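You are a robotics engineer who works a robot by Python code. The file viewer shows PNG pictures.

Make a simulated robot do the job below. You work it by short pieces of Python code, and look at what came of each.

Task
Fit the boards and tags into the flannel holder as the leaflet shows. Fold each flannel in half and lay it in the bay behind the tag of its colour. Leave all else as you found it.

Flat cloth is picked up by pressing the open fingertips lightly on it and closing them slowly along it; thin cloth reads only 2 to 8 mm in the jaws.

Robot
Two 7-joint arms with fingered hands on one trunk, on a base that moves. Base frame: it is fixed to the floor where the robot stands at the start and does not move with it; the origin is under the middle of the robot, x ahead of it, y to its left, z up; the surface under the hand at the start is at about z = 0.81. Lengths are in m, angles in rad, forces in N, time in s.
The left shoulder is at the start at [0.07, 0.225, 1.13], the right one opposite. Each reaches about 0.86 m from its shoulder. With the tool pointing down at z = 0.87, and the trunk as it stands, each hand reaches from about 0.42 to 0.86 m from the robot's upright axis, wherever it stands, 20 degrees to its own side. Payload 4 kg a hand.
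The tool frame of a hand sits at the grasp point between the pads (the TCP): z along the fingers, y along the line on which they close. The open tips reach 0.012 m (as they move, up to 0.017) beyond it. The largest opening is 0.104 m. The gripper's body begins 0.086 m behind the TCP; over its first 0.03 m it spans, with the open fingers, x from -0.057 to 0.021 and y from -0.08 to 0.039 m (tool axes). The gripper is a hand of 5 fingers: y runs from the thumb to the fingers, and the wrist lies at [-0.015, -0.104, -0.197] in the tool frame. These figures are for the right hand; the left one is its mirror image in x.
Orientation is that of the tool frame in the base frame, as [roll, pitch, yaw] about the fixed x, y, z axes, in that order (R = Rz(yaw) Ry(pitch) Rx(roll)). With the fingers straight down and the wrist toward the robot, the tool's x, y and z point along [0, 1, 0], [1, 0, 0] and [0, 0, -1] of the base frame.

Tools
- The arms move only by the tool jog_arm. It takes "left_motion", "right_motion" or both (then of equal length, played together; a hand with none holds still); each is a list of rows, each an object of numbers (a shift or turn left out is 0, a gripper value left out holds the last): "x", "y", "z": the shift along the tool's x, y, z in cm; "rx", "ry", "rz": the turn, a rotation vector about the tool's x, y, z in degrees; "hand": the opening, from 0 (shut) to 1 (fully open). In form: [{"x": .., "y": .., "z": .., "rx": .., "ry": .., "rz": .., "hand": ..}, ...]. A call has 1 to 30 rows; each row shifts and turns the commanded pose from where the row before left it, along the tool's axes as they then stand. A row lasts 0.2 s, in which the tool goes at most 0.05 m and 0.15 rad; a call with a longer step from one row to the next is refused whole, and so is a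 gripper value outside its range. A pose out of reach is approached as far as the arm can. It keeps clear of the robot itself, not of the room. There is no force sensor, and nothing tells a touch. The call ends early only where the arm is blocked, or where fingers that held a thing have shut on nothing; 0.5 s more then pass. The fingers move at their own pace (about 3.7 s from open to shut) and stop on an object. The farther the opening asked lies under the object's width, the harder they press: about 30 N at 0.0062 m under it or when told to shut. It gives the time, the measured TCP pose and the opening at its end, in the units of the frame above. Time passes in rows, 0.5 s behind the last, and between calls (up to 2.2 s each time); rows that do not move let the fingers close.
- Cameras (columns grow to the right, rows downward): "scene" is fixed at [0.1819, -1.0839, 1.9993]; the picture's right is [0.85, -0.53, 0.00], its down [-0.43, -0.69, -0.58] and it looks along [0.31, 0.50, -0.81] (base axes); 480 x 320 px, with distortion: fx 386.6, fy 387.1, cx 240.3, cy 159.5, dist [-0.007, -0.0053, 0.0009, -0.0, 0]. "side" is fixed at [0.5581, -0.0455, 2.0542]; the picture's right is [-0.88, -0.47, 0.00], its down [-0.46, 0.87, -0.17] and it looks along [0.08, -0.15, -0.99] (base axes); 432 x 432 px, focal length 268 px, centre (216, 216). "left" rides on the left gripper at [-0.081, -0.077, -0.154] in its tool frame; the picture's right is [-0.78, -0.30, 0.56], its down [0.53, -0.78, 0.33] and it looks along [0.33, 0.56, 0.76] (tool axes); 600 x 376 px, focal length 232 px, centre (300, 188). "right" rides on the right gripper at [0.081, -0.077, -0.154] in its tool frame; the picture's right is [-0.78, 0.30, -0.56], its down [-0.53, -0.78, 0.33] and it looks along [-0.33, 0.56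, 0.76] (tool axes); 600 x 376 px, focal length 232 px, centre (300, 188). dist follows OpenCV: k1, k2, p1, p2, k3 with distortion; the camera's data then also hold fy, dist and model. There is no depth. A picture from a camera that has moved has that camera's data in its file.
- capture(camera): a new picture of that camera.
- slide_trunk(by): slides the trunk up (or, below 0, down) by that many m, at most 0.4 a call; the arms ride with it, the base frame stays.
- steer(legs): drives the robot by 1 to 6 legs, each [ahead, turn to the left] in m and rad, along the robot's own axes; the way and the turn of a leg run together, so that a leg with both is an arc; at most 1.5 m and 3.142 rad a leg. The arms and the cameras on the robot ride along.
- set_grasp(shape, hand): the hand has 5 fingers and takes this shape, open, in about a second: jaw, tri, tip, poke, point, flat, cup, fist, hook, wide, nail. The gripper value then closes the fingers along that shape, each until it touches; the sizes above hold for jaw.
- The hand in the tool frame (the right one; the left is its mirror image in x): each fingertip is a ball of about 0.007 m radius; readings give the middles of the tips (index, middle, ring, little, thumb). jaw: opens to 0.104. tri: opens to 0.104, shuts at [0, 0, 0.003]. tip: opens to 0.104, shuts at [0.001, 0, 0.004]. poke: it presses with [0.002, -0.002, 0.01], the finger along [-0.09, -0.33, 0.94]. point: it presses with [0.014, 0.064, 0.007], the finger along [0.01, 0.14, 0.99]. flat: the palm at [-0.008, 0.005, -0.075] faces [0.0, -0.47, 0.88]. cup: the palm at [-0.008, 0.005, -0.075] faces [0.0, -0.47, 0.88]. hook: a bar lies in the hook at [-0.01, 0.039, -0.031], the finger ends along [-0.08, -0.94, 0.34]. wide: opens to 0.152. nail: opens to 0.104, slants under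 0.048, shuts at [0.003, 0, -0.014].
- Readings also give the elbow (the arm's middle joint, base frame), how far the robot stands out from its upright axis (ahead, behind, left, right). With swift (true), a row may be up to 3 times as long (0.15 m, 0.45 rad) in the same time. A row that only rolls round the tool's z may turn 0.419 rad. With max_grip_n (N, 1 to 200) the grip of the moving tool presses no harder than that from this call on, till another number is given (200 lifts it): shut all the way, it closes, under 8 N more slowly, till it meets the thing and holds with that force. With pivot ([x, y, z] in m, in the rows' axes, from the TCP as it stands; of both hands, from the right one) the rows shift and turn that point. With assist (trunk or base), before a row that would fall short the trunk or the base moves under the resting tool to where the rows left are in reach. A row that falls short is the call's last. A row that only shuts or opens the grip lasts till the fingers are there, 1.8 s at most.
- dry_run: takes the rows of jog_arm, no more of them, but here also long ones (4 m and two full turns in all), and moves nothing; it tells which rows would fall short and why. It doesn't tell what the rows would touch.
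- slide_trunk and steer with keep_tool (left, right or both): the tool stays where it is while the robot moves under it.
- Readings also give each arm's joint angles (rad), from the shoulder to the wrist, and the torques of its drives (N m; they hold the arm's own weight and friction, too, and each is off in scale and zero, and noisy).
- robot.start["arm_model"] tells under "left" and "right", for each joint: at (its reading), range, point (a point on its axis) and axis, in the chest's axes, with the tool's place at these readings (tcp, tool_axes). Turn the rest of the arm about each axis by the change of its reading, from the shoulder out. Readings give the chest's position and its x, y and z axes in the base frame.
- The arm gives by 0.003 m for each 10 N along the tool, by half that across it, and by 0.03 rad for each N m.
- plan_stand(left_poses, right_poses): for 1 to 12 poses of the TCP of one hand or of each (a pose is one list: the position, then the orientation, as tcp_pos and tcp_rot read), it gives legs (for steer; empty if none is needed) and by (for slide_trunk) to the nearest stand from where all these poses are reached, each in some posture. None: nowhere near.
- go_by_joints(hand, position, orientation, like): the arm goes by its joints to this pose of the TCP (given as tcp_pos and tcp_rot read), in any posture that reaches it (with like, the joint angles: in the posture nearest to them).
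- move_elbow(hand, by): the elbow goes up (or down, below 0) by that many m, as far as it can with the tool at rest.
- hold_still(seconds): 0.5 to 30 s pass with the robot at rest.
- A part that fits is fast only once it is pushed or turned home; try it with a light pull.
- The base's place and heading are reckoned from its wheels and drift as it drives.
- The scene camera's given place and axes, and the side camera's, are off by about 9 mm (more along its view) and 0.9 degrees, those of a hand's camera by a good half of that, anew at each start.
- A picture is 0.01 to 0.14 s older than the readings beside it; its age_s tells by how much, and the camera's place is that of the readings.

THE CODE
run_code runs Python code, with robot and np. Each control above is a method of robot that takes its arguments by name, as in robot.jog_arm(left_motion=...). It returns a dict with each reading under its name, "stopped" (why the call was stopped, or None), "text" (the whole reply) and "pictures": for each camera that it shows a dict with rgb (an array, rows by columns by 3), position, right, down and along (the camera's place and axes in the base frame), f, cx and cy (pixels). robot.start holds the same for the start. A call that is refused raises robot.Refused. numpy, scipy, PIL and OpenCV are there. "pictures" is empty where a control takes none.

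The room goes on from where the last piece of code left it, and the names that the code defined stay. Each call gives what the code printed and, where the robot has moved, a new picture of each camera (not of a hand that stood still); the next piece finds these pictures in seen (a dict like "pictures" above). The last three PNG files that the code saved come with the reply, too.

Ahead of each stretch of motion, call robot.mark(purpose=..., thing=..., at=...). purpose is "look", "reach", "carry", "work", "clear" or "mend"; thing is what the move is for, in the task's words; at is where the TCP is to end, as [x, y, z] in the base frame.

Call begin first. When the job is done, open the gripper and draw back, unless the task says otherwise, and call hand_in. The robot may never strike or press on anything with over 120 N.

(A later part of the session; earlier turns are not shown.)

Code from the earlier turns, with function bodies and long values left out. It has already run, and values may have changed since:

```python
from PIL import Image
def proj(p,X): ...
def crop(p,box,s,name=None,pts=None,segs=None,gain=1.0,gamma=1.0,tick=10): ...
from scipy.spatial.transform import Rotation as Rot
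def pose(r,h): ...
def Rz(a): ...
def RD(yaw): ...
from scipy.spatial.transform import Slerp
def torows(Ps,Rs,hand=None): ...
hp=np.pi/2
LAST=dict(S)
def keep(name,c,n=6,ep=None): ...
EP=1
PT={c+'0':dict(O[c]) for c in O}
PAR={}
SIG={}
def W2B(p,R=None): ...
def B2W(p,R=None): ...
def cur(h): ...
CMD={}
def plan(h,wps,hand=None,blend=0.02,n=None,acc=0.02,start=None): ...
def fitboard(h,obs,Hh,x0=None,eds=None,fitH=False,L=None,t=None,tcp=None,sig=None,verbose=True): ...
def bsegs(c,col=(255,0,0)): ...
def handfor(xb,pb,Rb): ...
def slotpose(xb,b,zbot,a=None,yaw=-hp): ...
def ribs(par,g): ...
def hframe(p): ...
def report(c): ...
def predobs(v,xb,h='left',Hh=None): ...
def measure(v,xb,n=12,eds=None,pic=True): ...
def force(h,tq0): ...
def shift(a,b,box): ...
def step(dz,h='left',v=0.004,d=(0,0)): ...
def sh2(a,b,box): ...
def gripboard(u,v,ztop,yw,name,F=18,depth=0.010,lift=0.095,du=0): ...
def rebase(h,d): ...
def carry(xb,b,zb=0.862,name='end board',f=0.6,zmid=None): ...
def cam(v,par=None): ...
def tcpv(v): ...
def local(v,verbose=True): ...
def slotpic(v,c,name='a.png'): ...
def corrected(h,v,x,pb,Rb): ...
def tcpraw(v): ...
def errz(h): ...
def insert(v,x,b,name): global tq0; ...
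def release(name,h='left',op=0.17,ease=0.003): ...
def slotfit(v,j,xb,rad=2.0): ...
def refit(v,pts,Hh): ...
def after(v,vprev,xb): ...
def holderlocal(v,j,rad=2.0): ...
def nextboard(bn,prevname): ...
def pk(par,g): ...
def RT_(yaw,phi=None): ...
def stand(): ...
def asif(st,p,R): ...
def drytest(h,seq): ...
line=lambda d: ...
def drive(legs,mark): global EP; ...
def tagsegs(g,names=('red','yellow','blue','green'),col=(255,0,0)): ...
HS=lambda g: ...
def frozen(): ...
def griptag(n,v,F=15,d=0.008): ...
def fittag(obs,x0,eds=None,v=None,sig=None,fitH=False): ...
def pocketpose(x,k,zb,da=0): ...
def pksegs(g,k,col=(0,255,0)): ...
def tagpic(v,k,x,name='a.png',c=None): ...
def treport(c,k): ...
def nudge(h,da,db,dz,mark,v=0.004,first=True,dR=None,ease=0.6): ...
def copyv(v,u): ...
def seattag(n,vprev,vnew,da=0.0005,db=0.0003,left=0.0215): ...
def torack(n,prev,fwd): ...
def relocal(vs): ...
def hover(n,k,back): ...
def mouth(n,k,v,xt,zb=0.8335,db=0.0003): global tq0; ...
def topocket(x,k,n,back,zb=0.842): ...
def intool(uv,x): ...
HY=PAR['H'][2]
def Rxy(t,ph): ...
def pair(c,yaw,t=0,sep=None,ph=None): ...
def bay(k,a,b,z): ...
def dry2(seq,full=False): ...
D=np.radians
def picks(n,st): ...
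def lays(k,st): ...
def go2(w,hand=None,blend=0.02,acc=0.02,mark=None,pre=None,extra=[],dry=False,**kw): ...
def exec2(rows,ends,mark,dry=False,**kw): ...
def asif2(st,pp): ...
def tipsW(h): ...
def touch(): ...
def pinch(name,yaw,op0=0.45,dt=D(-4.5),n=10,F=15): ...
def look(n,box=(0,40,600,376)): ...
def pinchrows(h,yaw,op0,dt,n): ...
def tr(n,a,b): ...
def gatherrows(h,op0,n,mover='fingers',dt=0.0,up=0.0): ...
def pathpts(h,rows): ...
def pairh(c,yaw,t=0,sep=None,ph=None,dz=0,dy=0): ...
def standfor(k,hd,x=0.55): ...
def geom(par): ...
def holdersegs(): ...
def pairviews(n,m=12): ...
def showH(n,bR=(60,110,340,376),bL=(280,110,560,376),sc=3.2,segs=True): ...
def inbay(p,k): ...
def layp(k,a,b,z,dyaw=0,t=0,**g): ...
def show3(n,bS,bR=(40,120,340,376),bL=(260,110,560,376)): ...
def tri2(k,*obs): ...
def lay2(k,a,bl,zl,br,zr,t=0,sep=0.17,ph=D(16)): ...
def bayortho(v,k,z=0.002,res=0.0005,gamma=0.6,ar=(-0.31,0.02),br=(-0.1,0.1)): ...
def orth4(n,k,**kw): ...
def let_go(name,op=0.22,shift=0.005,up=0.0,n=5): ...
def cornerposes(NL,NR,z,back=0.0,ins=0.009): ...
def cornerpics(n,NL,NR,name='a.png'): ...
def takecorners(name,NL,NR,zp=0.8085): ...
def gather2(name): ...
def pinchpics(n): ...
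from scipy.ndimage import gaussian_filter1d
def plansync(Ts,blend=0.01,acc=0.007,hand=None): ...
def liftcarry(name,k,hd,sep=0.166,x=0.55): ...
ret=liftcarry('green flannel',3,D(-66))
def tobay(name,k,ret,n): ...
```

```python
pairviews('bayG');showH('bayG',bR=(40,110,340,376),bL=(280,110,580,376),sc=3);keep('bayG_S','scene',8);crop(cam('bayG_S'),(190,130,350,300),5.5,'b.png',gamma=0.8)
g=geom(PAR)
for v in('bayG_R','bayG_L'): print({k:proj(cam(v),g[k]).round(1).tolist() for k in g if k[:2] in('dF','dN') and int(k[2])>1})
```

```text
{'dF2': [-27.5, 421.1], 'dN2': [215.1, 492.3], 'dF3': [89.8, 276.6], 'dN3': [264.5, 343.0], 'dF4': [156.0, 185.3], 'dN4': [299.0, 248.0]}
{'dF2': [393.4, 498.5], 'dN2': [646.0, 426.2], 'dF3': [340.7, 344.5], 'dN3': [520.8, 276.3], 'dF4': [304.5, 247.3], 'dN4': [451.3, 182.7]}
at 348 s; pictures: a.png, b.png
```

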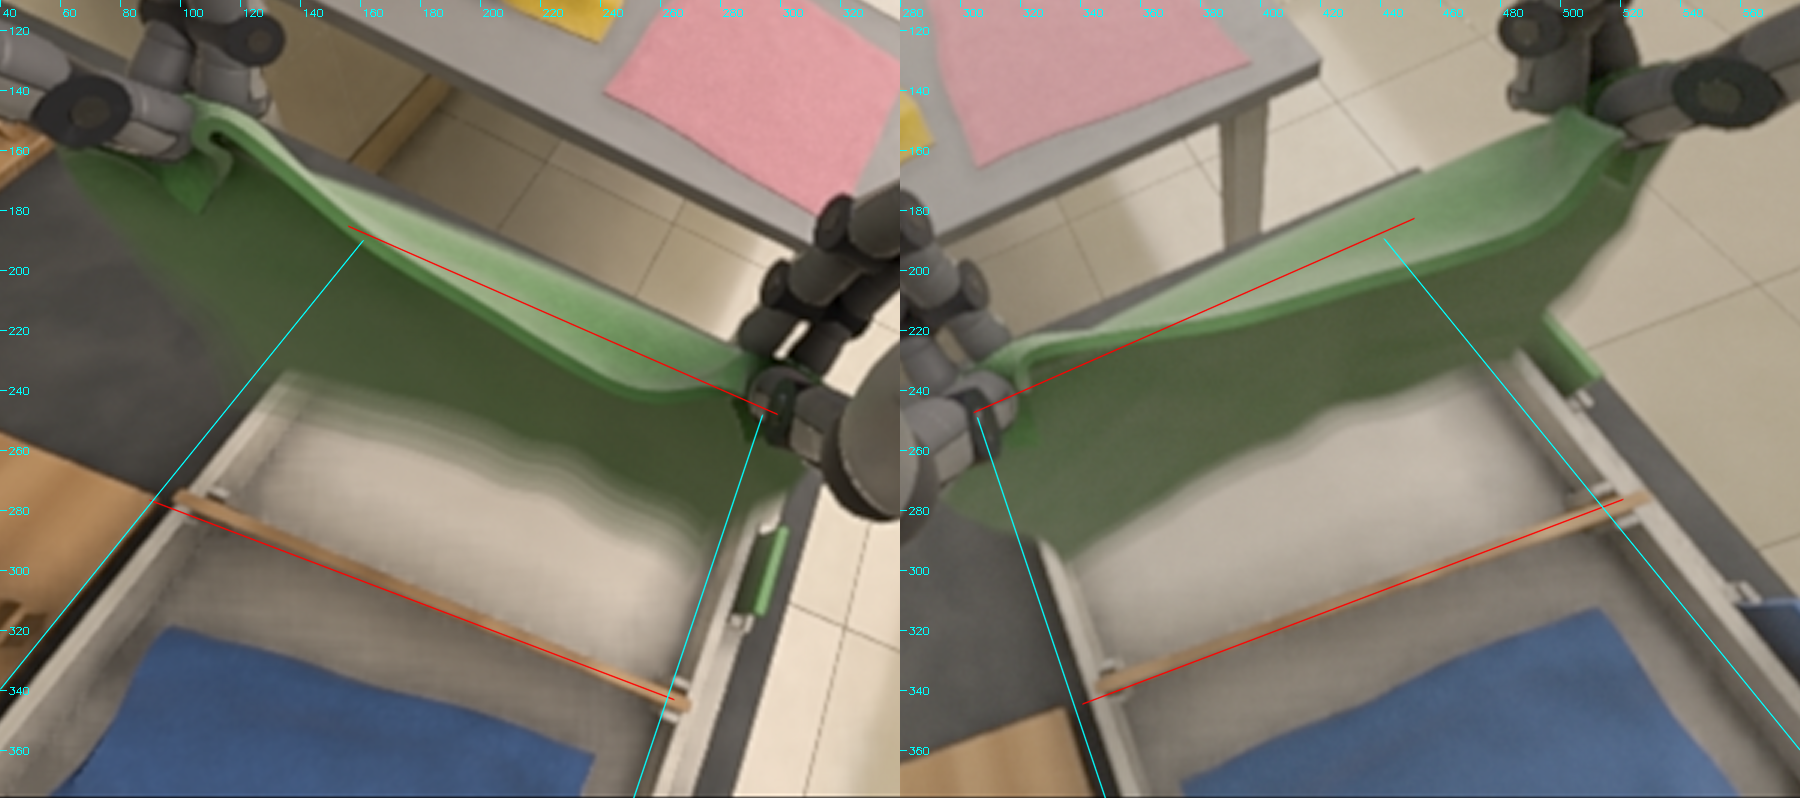

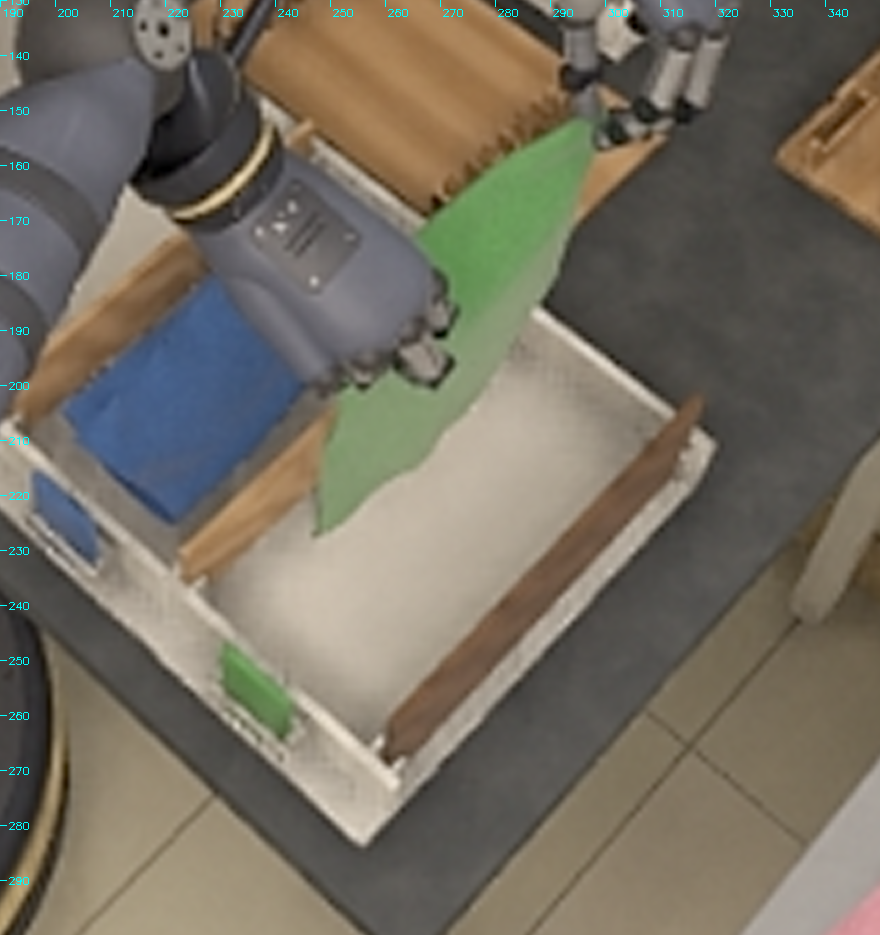

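```python
PT['bayG_R']=dict(dF3=(98.5,274.5),dN3=(269.5,345));PT['bayG_L']=dict(dF3=(345.5,339),dN3=(528.5,275))
SIG['e%d'%EP][:]=[0.02,0.02,0.03];relocal(['bayG_R','bayG_L'])
for h in('left','right'): print(h,inbay(cur(h)[0],3),LAST[h+'_opening'])
show3('h0',(220,140,330,250))
```

```text
e [ 0.0281 -0.0028 -0.0211] [('bayG_R', array([-0.3,  0.3, -0.1,  0.7,  0.8,  0.4]), {}), ('bayG_L', array([ 0.2, -0.4,  0.1, -0.7, -0.5,  0.2]), {})]
left [-0.0426  0.0051  0.3284] 0.0078
right [-0.2091  0.0012  0.3288] 0.0046
at 348 s; pictures: a.png, b.png
```

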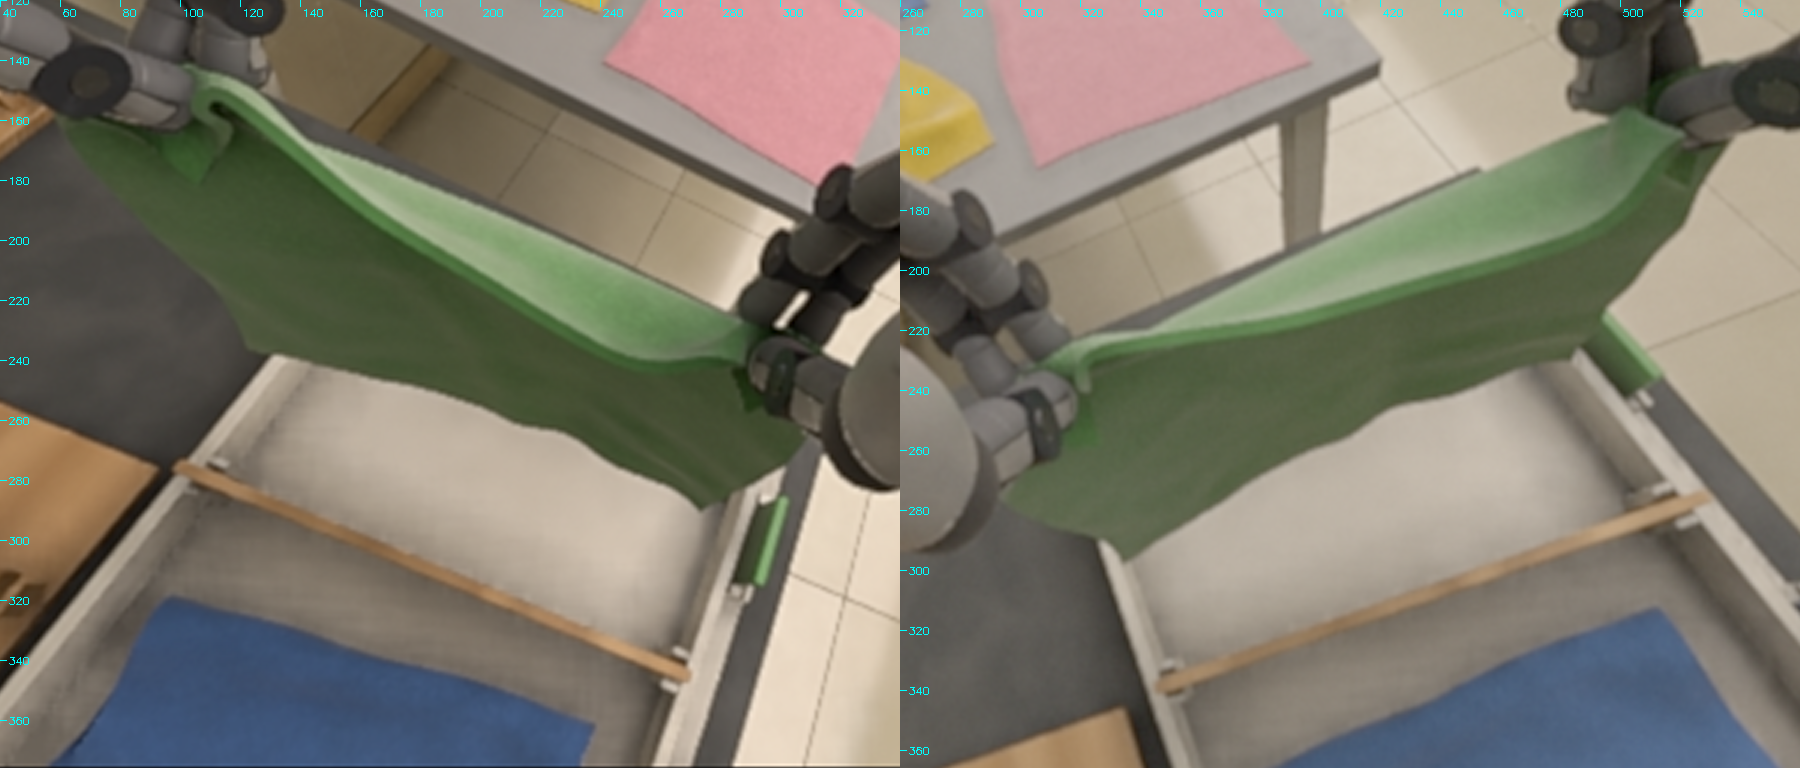

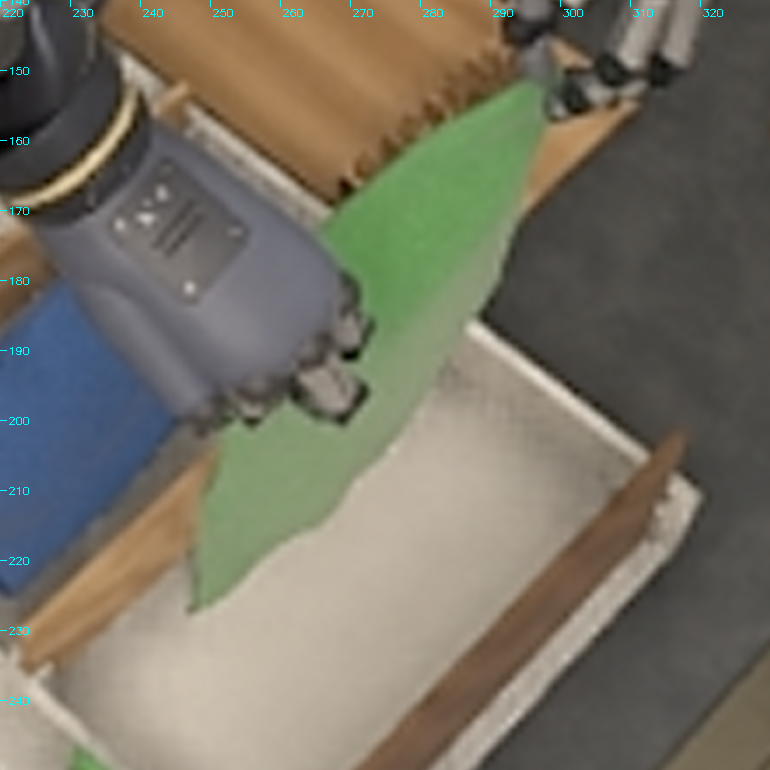

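```python
print('BL',tri2(3,('h0_L',(335.5,297)),('h0_S',(290.7,180))),tri2(3,('h0_L',(335.5,297)),('h0_R',(122,236)),('h0_S',(290.7,180))))
print('BR',tri2(3,('h0_R',(274,290.5)),('h0_S',(246.7,227.8))),tri2(3,('h0_R',(274,290.5)),('h0_L',(484,229)),('h0_S',(246.7,227.8))))
print('tips',tri2(3,('h0_R',(106,181)),('h0_L',(323,260))),tri2(3,('h0_R',(289,257)),('h0_L',(521,173))))
```

```text
BL (array([-0.0195,  0.0261,  0.1327]), [[-1.0, -0.5], [-0.5, 0.1]]) (array([-0.019 ,  0.0264,  0.1326]), [[-1.2, -0.1], [0.9, -0.0], [-0.4, -0.1]])
BR (array([-0.2409,  0.0133,  0.1365]), [[-0.1, -0.3], [-0.1, -0.0]]) (array([-0.2407,  0.0136,  0.1357]), [[-0.4, -0.0], [-0.2, -0.4], [-0.2, 0.0]])
tips (array([-0.0482,  0.0175,  0.2959]), [[-0.5, 0.6], [-0.2, -0.7]]) (array([-0.2124,  0.0148,  0.3049]), [[-0.4, 0.9], [-0.6, -1.0]])
at 348 s; pictures: none, as the robot has not moved
```

```python
CMD.clear();k=3;LL,LR=0.196,0.193;kw=dict(sep=0.166)
Ts=[(lay2(k,-0.137,0.018,0.26,0.026,0.259,**kw),0.016),(lay2(k,-0.137,0.023,LL+0.003,0.032,LR+0.003,**kw),0.011),(lay2(k,-0.137,0.008,LL-0.013,0.014,LR-0.013,**kw),0.010),(lay2(k,-0.138,-0.045,LL-0.082,-0.045,LR-0.082,**kw),0.016)]
rows,ends,dd=plansync(Ts,blend=0.004,acc=0.003);print(dd.min(),dd.max())
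exec2(rows,ends,('work','green flannel'));print(LAST['left_opening'],LAST['right_opening']);show3('h1',(210,150,330,270));orth4('h1',3)
```

```text
0.16600020656430003 0.16646278863457736
23 rows
left err mm [-1.   1.   1.3] rot [-0.19 -0.19  0.08]
left [ 0.446  -0.8265  0.9254] yaw -89.27 open 0.0049 q [1.244, 0.796, -1.292, 1.527, 1.407, -0.908, 0.339] tq [15.77, 4.27, 4.49, 1.02, -0.05, 0.73, -0.18] elb [ 0.57 -0.42  1.11] chest z 1.1788 t 352.8
right err mm [-0.8  1.4  0.4] rot [-0.08 -0.22 -0.17]
right [ 0.2802 -0.828   0.9215] yaw -89.53 open 0.0046 q [1.703, 0.288, -1.944, 1.831, -2.257, 1.314, -0.873] tq [16.48, 0.14, 6.35, -1.12, -0.8, 0.37, 0.02] elb [-0.07 -0.81  1.21] chest z 1.1788 t 352.8
0.0049 0.0046
at 353 s; pictures: scene, right, left, side, a.png, b.png, c.png
```

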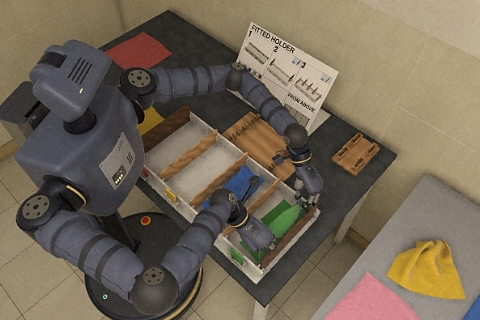

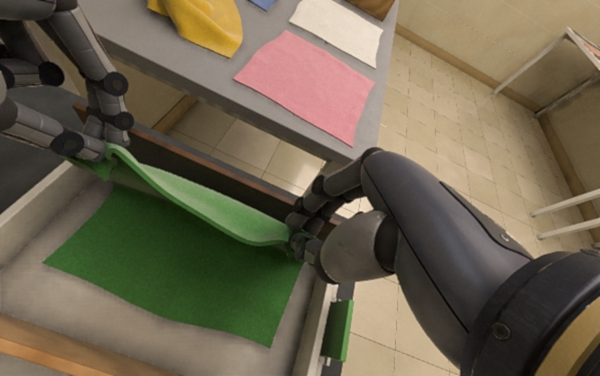

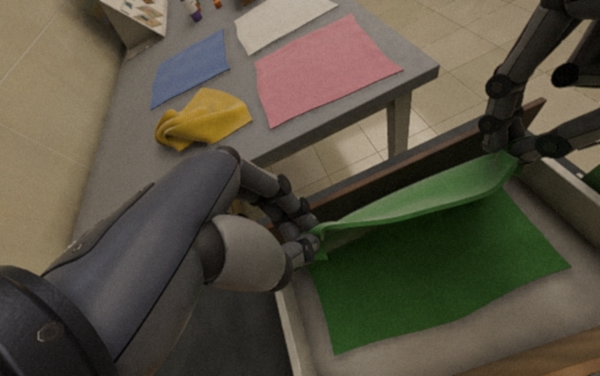

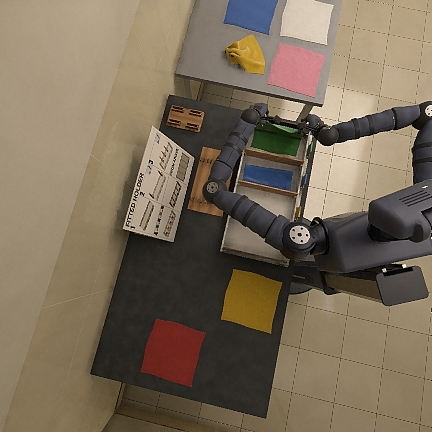

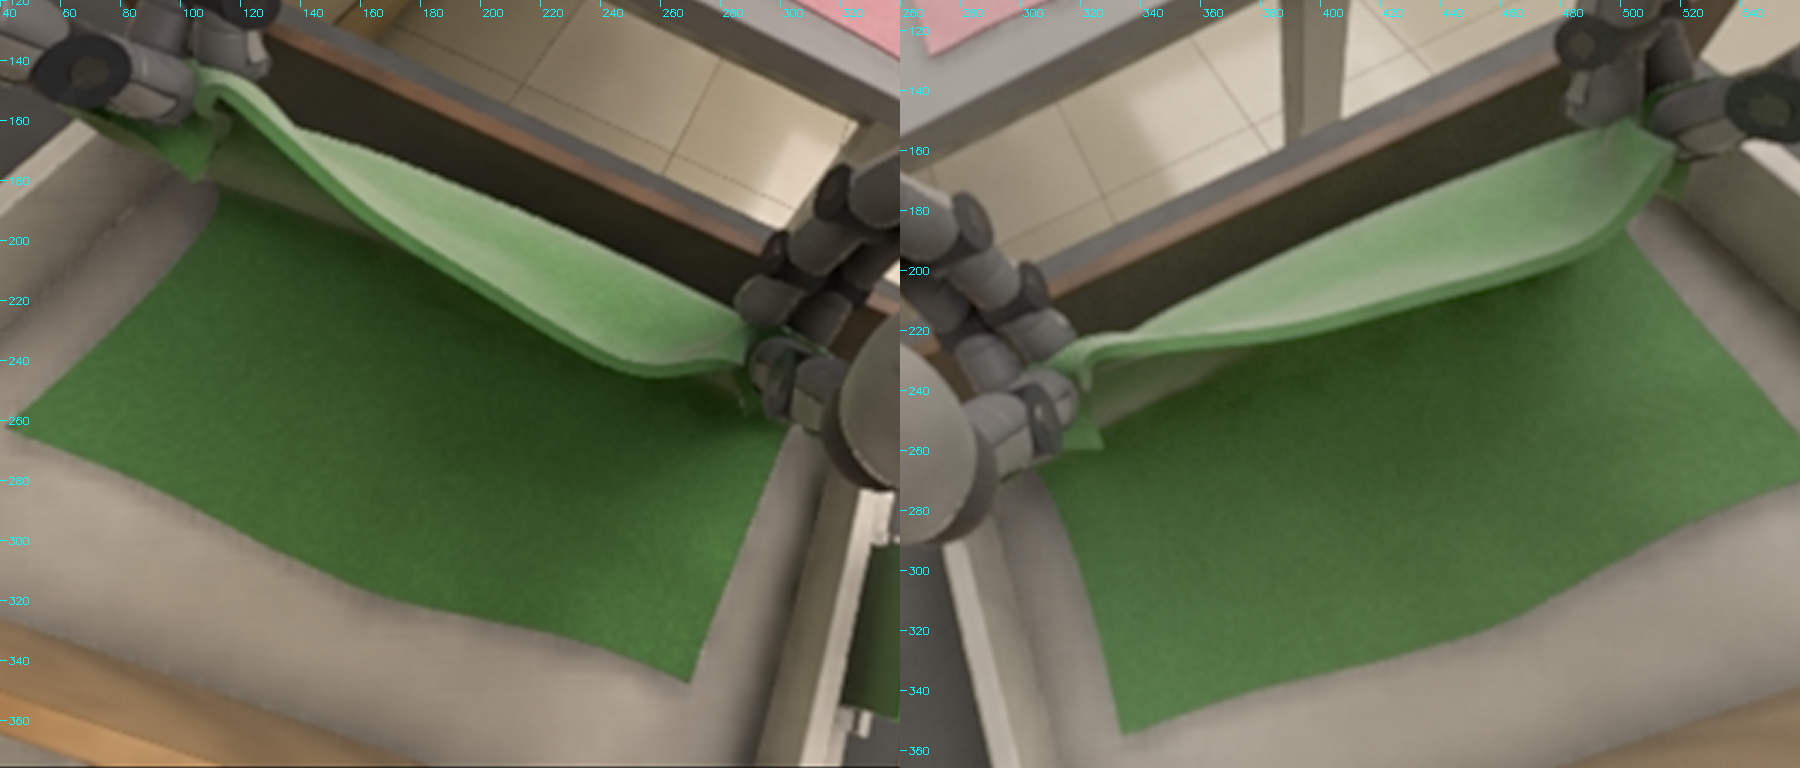

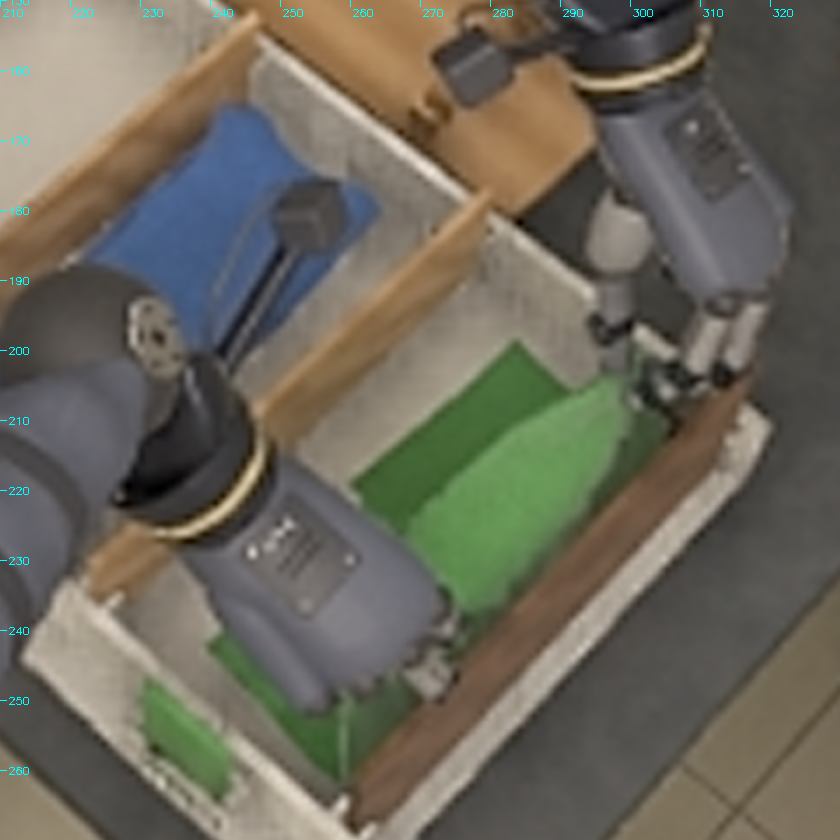

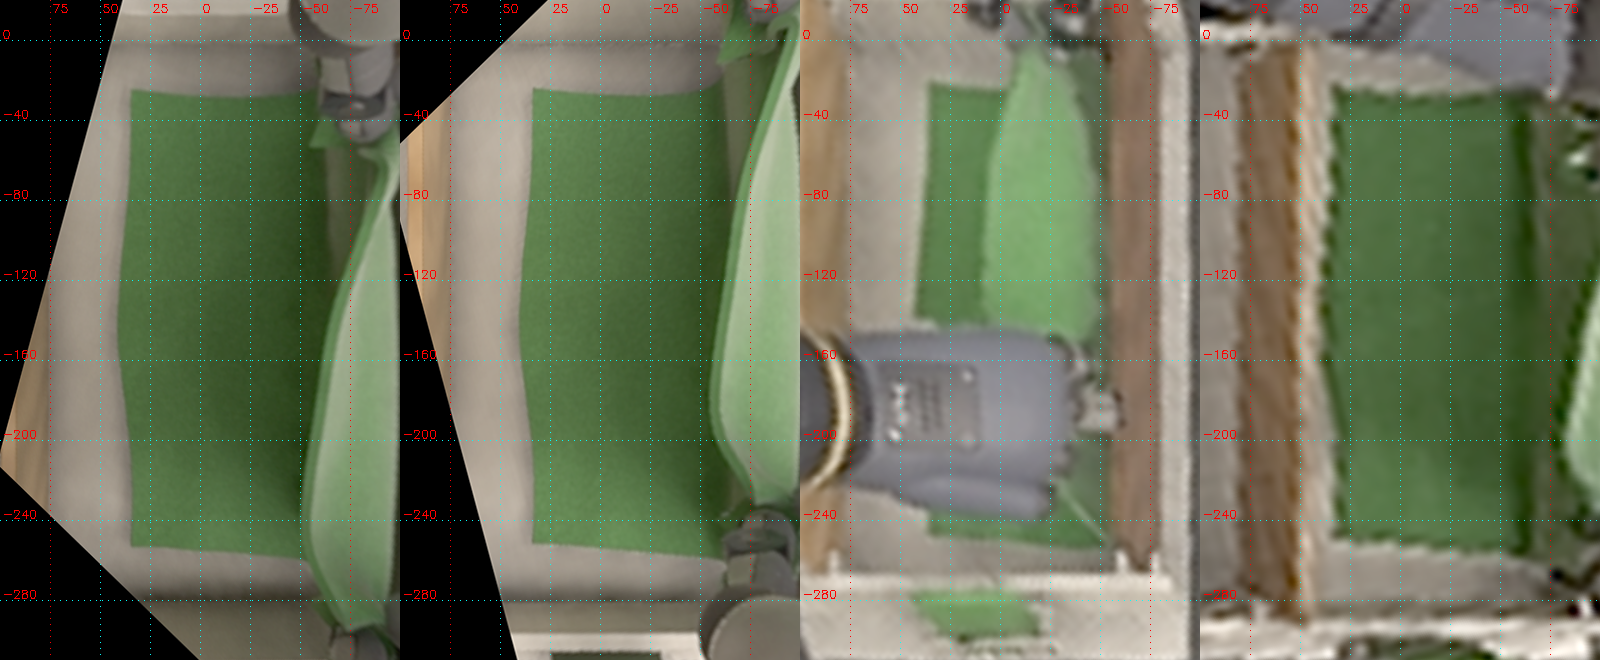

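```python
import inspect
Ts=[(lay2(3,-0.138,-0.036,0.10,-0.036,0.098,t=D(2),sep=0.166),0.01),(lay2(3,-0.137,-0.01,0.088,-0.01,0.087,t=D(6),sep=0.166),0.013),(lay2(3,-0.137,0.014,0.07,0.015,0.07,t=D(10),sep=0.166),0.012)]
rows,ends,dd=plansync(Ts,blend=0.008,acc=0.005);print(dd.round(3))
exec2(rows,ends,('work','green flannel'));print(LAST['left_opening'],LAST['right_opening'])
show3('gf1',(210,150,330,270));orth4('gf1',3,z=0.005)
```

```text
[0.166 0.166 0.166 0.166 0.166 0.166 0.166 0.166 0.166]
8 rows
left err mm [-0.7  1.3  0.2] rot [-0.31 -0.19  0.13]
left [ 0.4467 -0.7673  0.8803] yaw -89.54 open 0.0049 q [1.211, 0.866, -1.356, 1.6, 1.435, -0.986, 0.363] tq [15.12, 5.02, 4.31, 1.15, 0.09, 0.43, -0.18] elb [ 0.58 -0.39  1.1 ] chest z 1.1792 t 355.0
right err mm [-0.7  2.   0.6] rot [0.01 0.22 0.07]
right [ 0.2806 -0.7674  0.8807] yaw -89.67 open 0.0044 q [1.611, 0.258, -1.922, 1.861, -2.189, 1.297, -0.813] tq [15.8, -1.04, 6.17, -0.62, -0.58, 0.17, -0.15] elb [-0.06 -0.81  1.18] chest z 1.1792 t 355.0
0.0049 0.0044
at 355 s; pictures: scene, right, left, side, a.png, b.png, c.png
```

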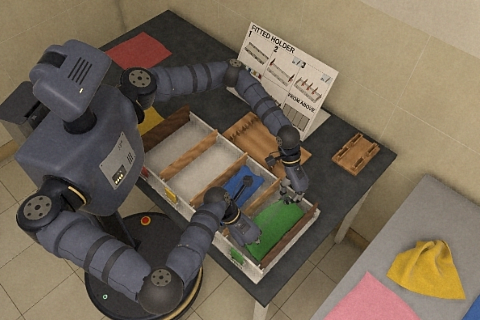

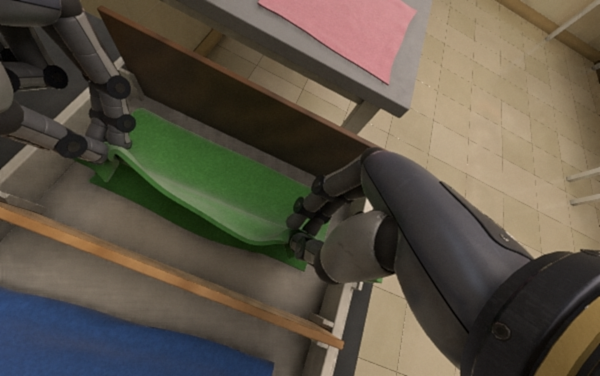

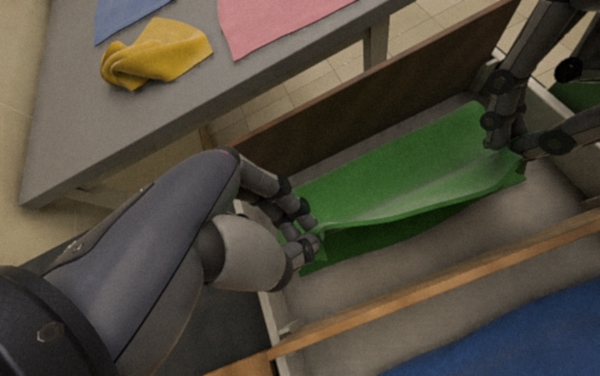

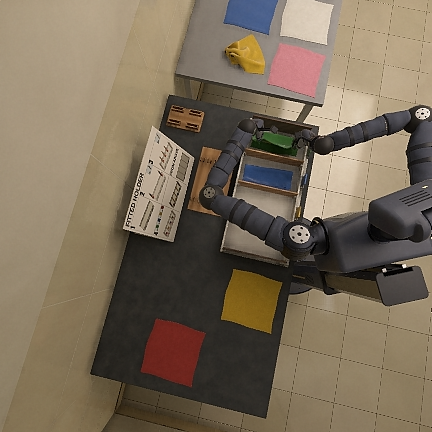

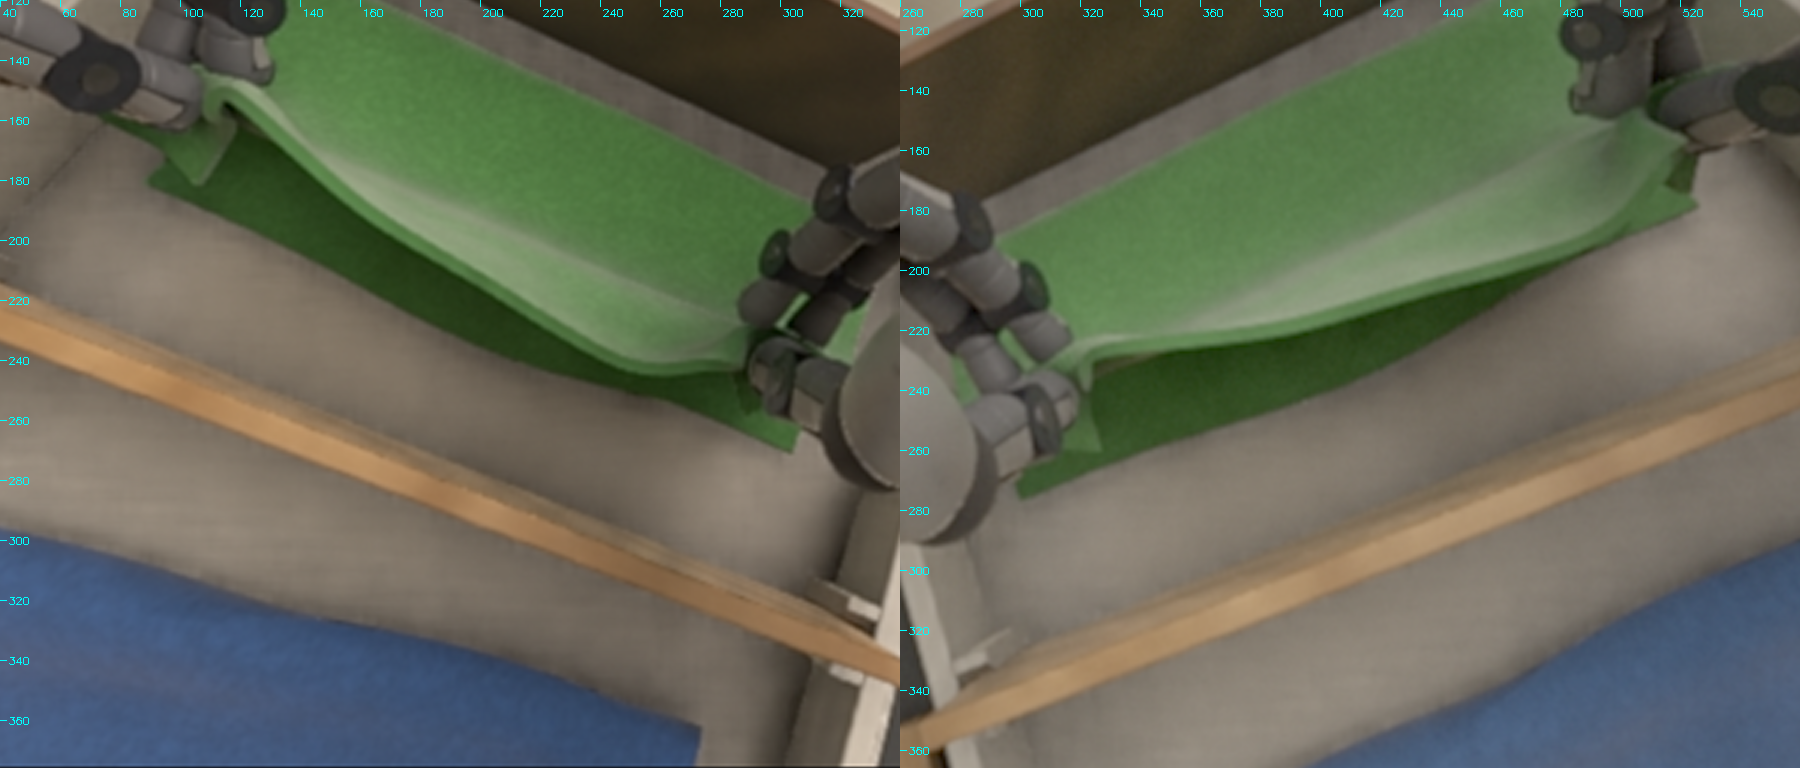

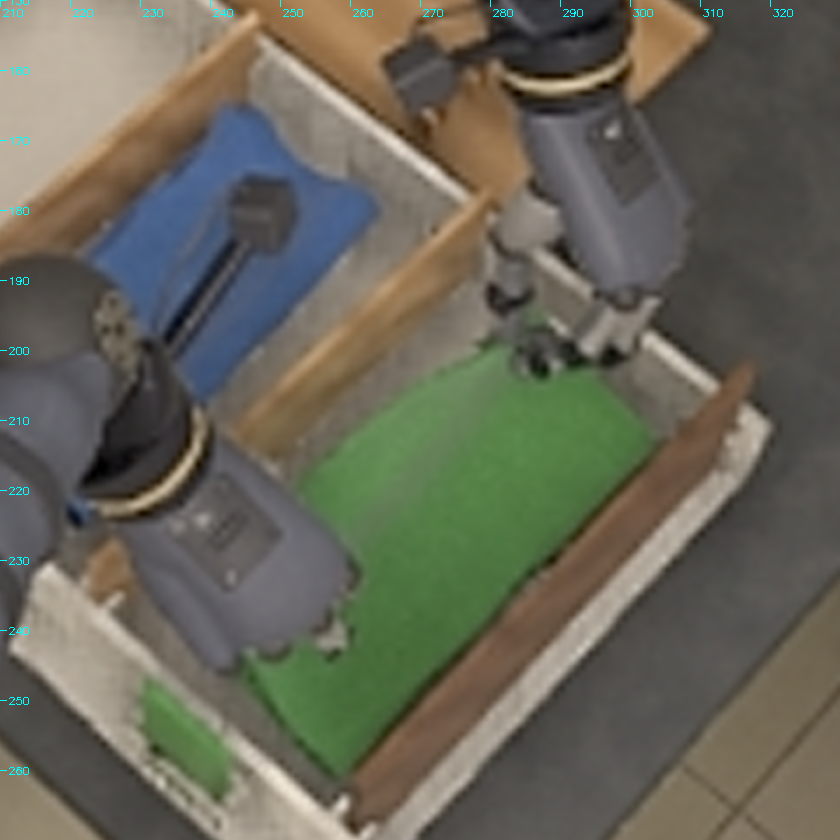

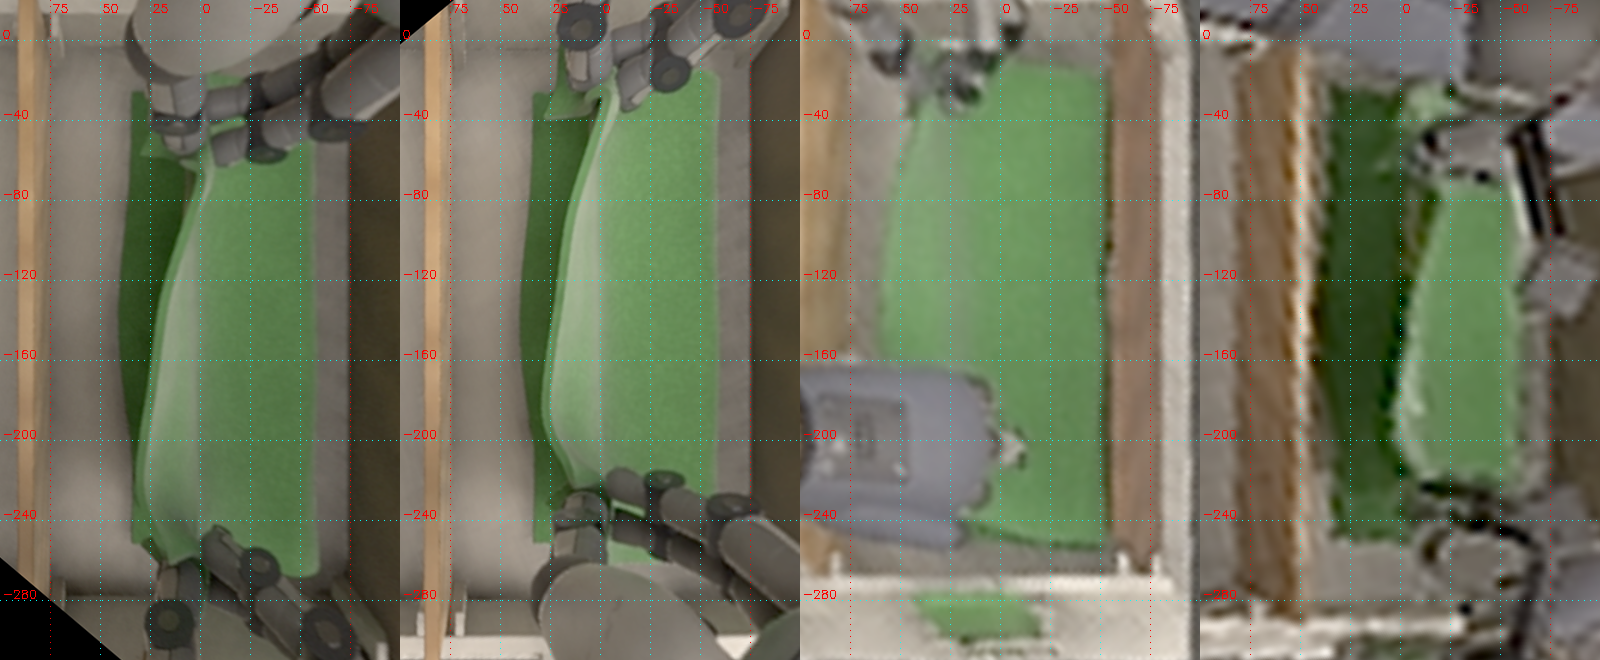

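```python
let_go('green flannel',op=0.3,shift=0.004,up=0.006,n=6)
show3('gf2',(210,150,330,270));orth4('gf2',3,z=0.005)
```

```text
6 rows
left err mm [-0.6  1.1  0.7] rot [-0.2  -0.18  0.1 ]
left [ 0.4468 -0.7715  0.8868] yaw -89.57 open 0.0338 q [1.223, 0.857, -1.349, 1.59, 1.442, -1.002, 0.361] tq [15.63, 4.21, 4.42, 0.93, 0.06, 0.41, -0.16] elb [ 0.58 -0.4   1.1 ] chest z 1.1791 t 356.7
right err mm [-1.1  1.6  1. ] rot [0.01 0.22 0.07]
right [ 0.2803 -0.7718  0.8871] yaw -89.67 open 0.0314 q [1.623, 0.267, -1.913, 1.857, -2.173, 1.295, -0.833] tq [16.35, -1.39, 6.43, -0.51, -0.65, 0.17, -0.07] elb [-0.06 -0.81  1.19] chest z 1.1791 t 356.7
at 357 s; pictures: scene, right, left, side, a.png, b.png, c.png
```

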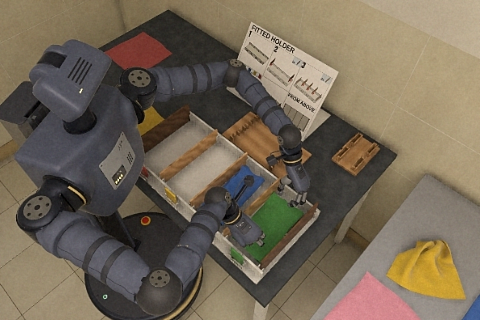

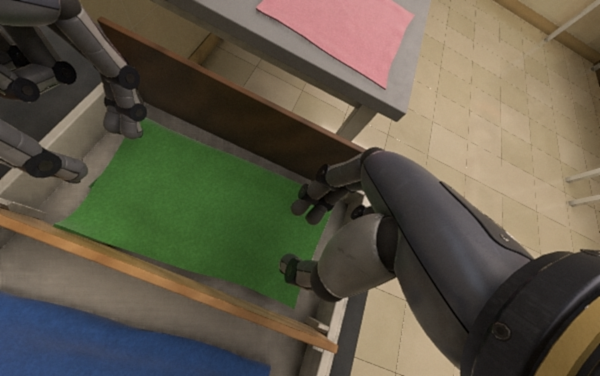

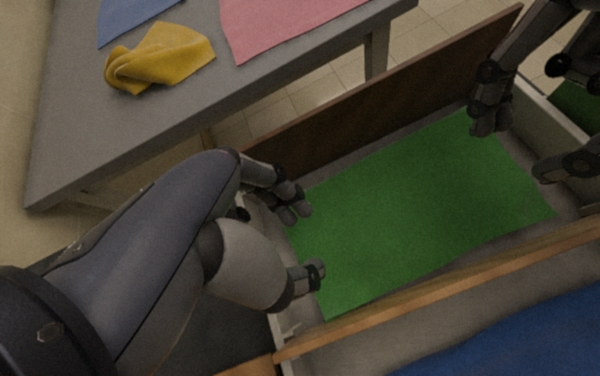

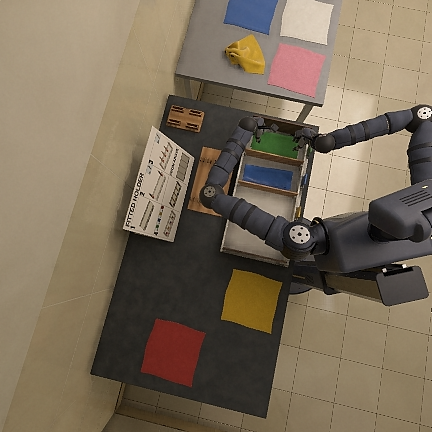

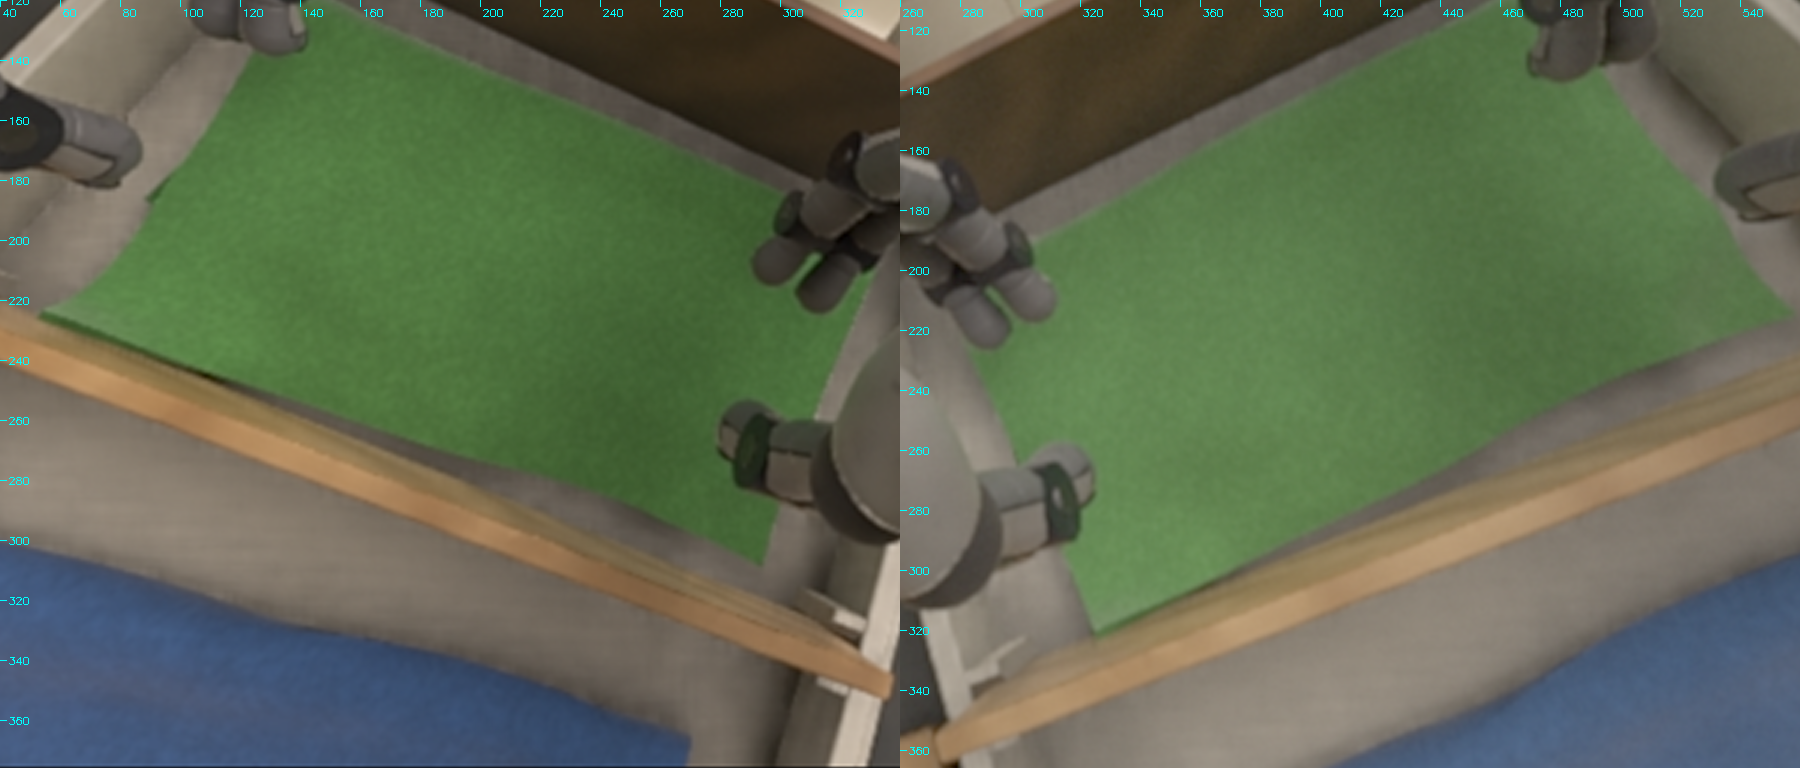

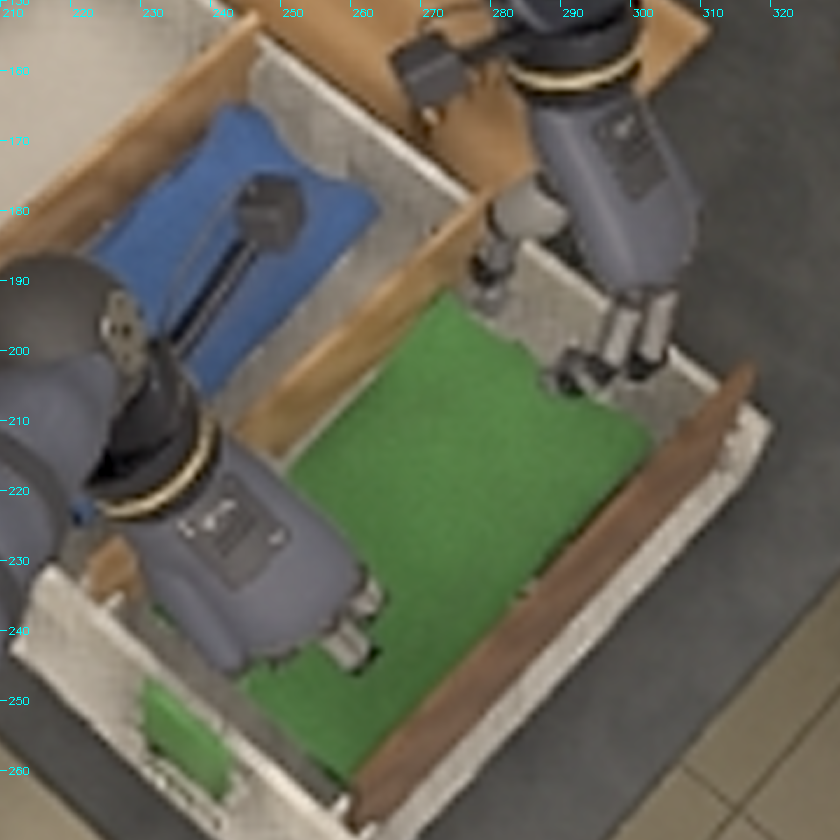

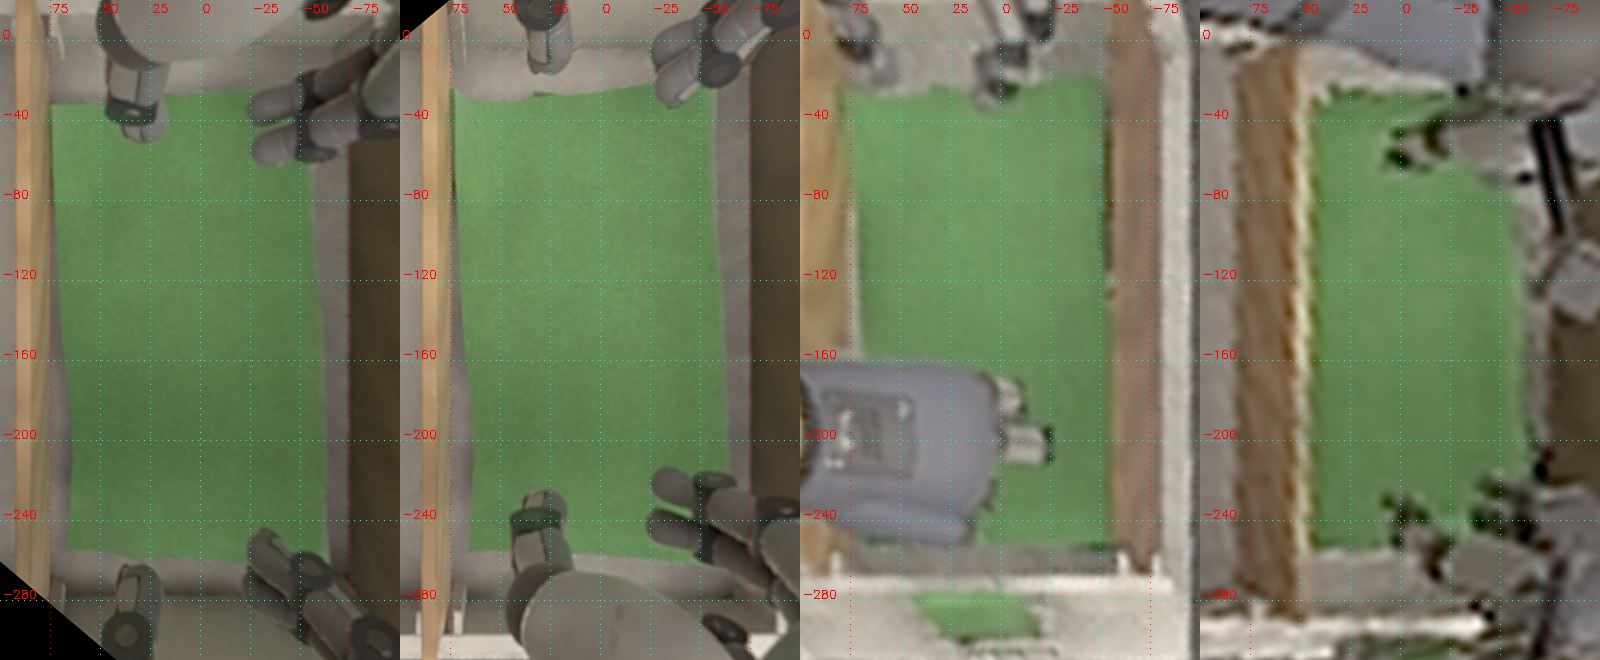

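```python
print(stand(),np.degrees(HY),bay(3,-0.14,0.06,0))
def dry1(h,seq,full=False):
    W=[pose(LAST,h)]+[W2B(*asif(st,*pp)) for st,pp in seq]
    try: r=robot.dry_run(**{h+'_motion':torows(np.array([w[0] for w in W]),np.array([w[1] for w in W]))})
    except robot.Refused as e: return 'REF '+str(e)
    return r['text'] if full else r['text'].split('\n')[0][:300]
s=stand()
Rm=RD(HY)@Rxy(0,D(-6));print(Rm.round(2))
for st in [s,np.r_[s[:2],D(-45)],np.r_[s[:2],D(-30)],np.r_[-0.1,-0.3,D(-30)]]:
    print(st.round(2),dry1('right',[(s,(cur('right')[0]+[0,0,0.07],cur('right')[1])),(st,(bay(3,-0.14,0.05,0.95),Rm)),(st,(bay(3,-0.14,0.06,0.82),Rm)),(st,(bay(3,-0.14,0.03,0.82),Rm))]))
a=bayortho('gf2_L',3,z=0.005,res=0.0003);b=bayortho('gf2_R',3,z=0.005,res=0.0003);Image.fromarray(np.hstack([a,b])).save('a.png')
```

```text
[ 0.0375 -0.3329 -1.1278] 0.6444819809017458 [ 0.3608 -0.7235  0.    ]
[[-0.01  1.    0.  ]
 [ 0.99  0.01 -0.1 ]
 [-0.1   0.   -0.99]]
[ 0.04 -0.33 -1.13] every row is in reach
[ 0.04 -0.33 -0.79] every row is in reach
[ 0.04 -0.33 -0.52] every row is in reach
[-0.1  -0.3  -0.52] every row is in reach
at 357 s; pictures: scene, side, a.png
```

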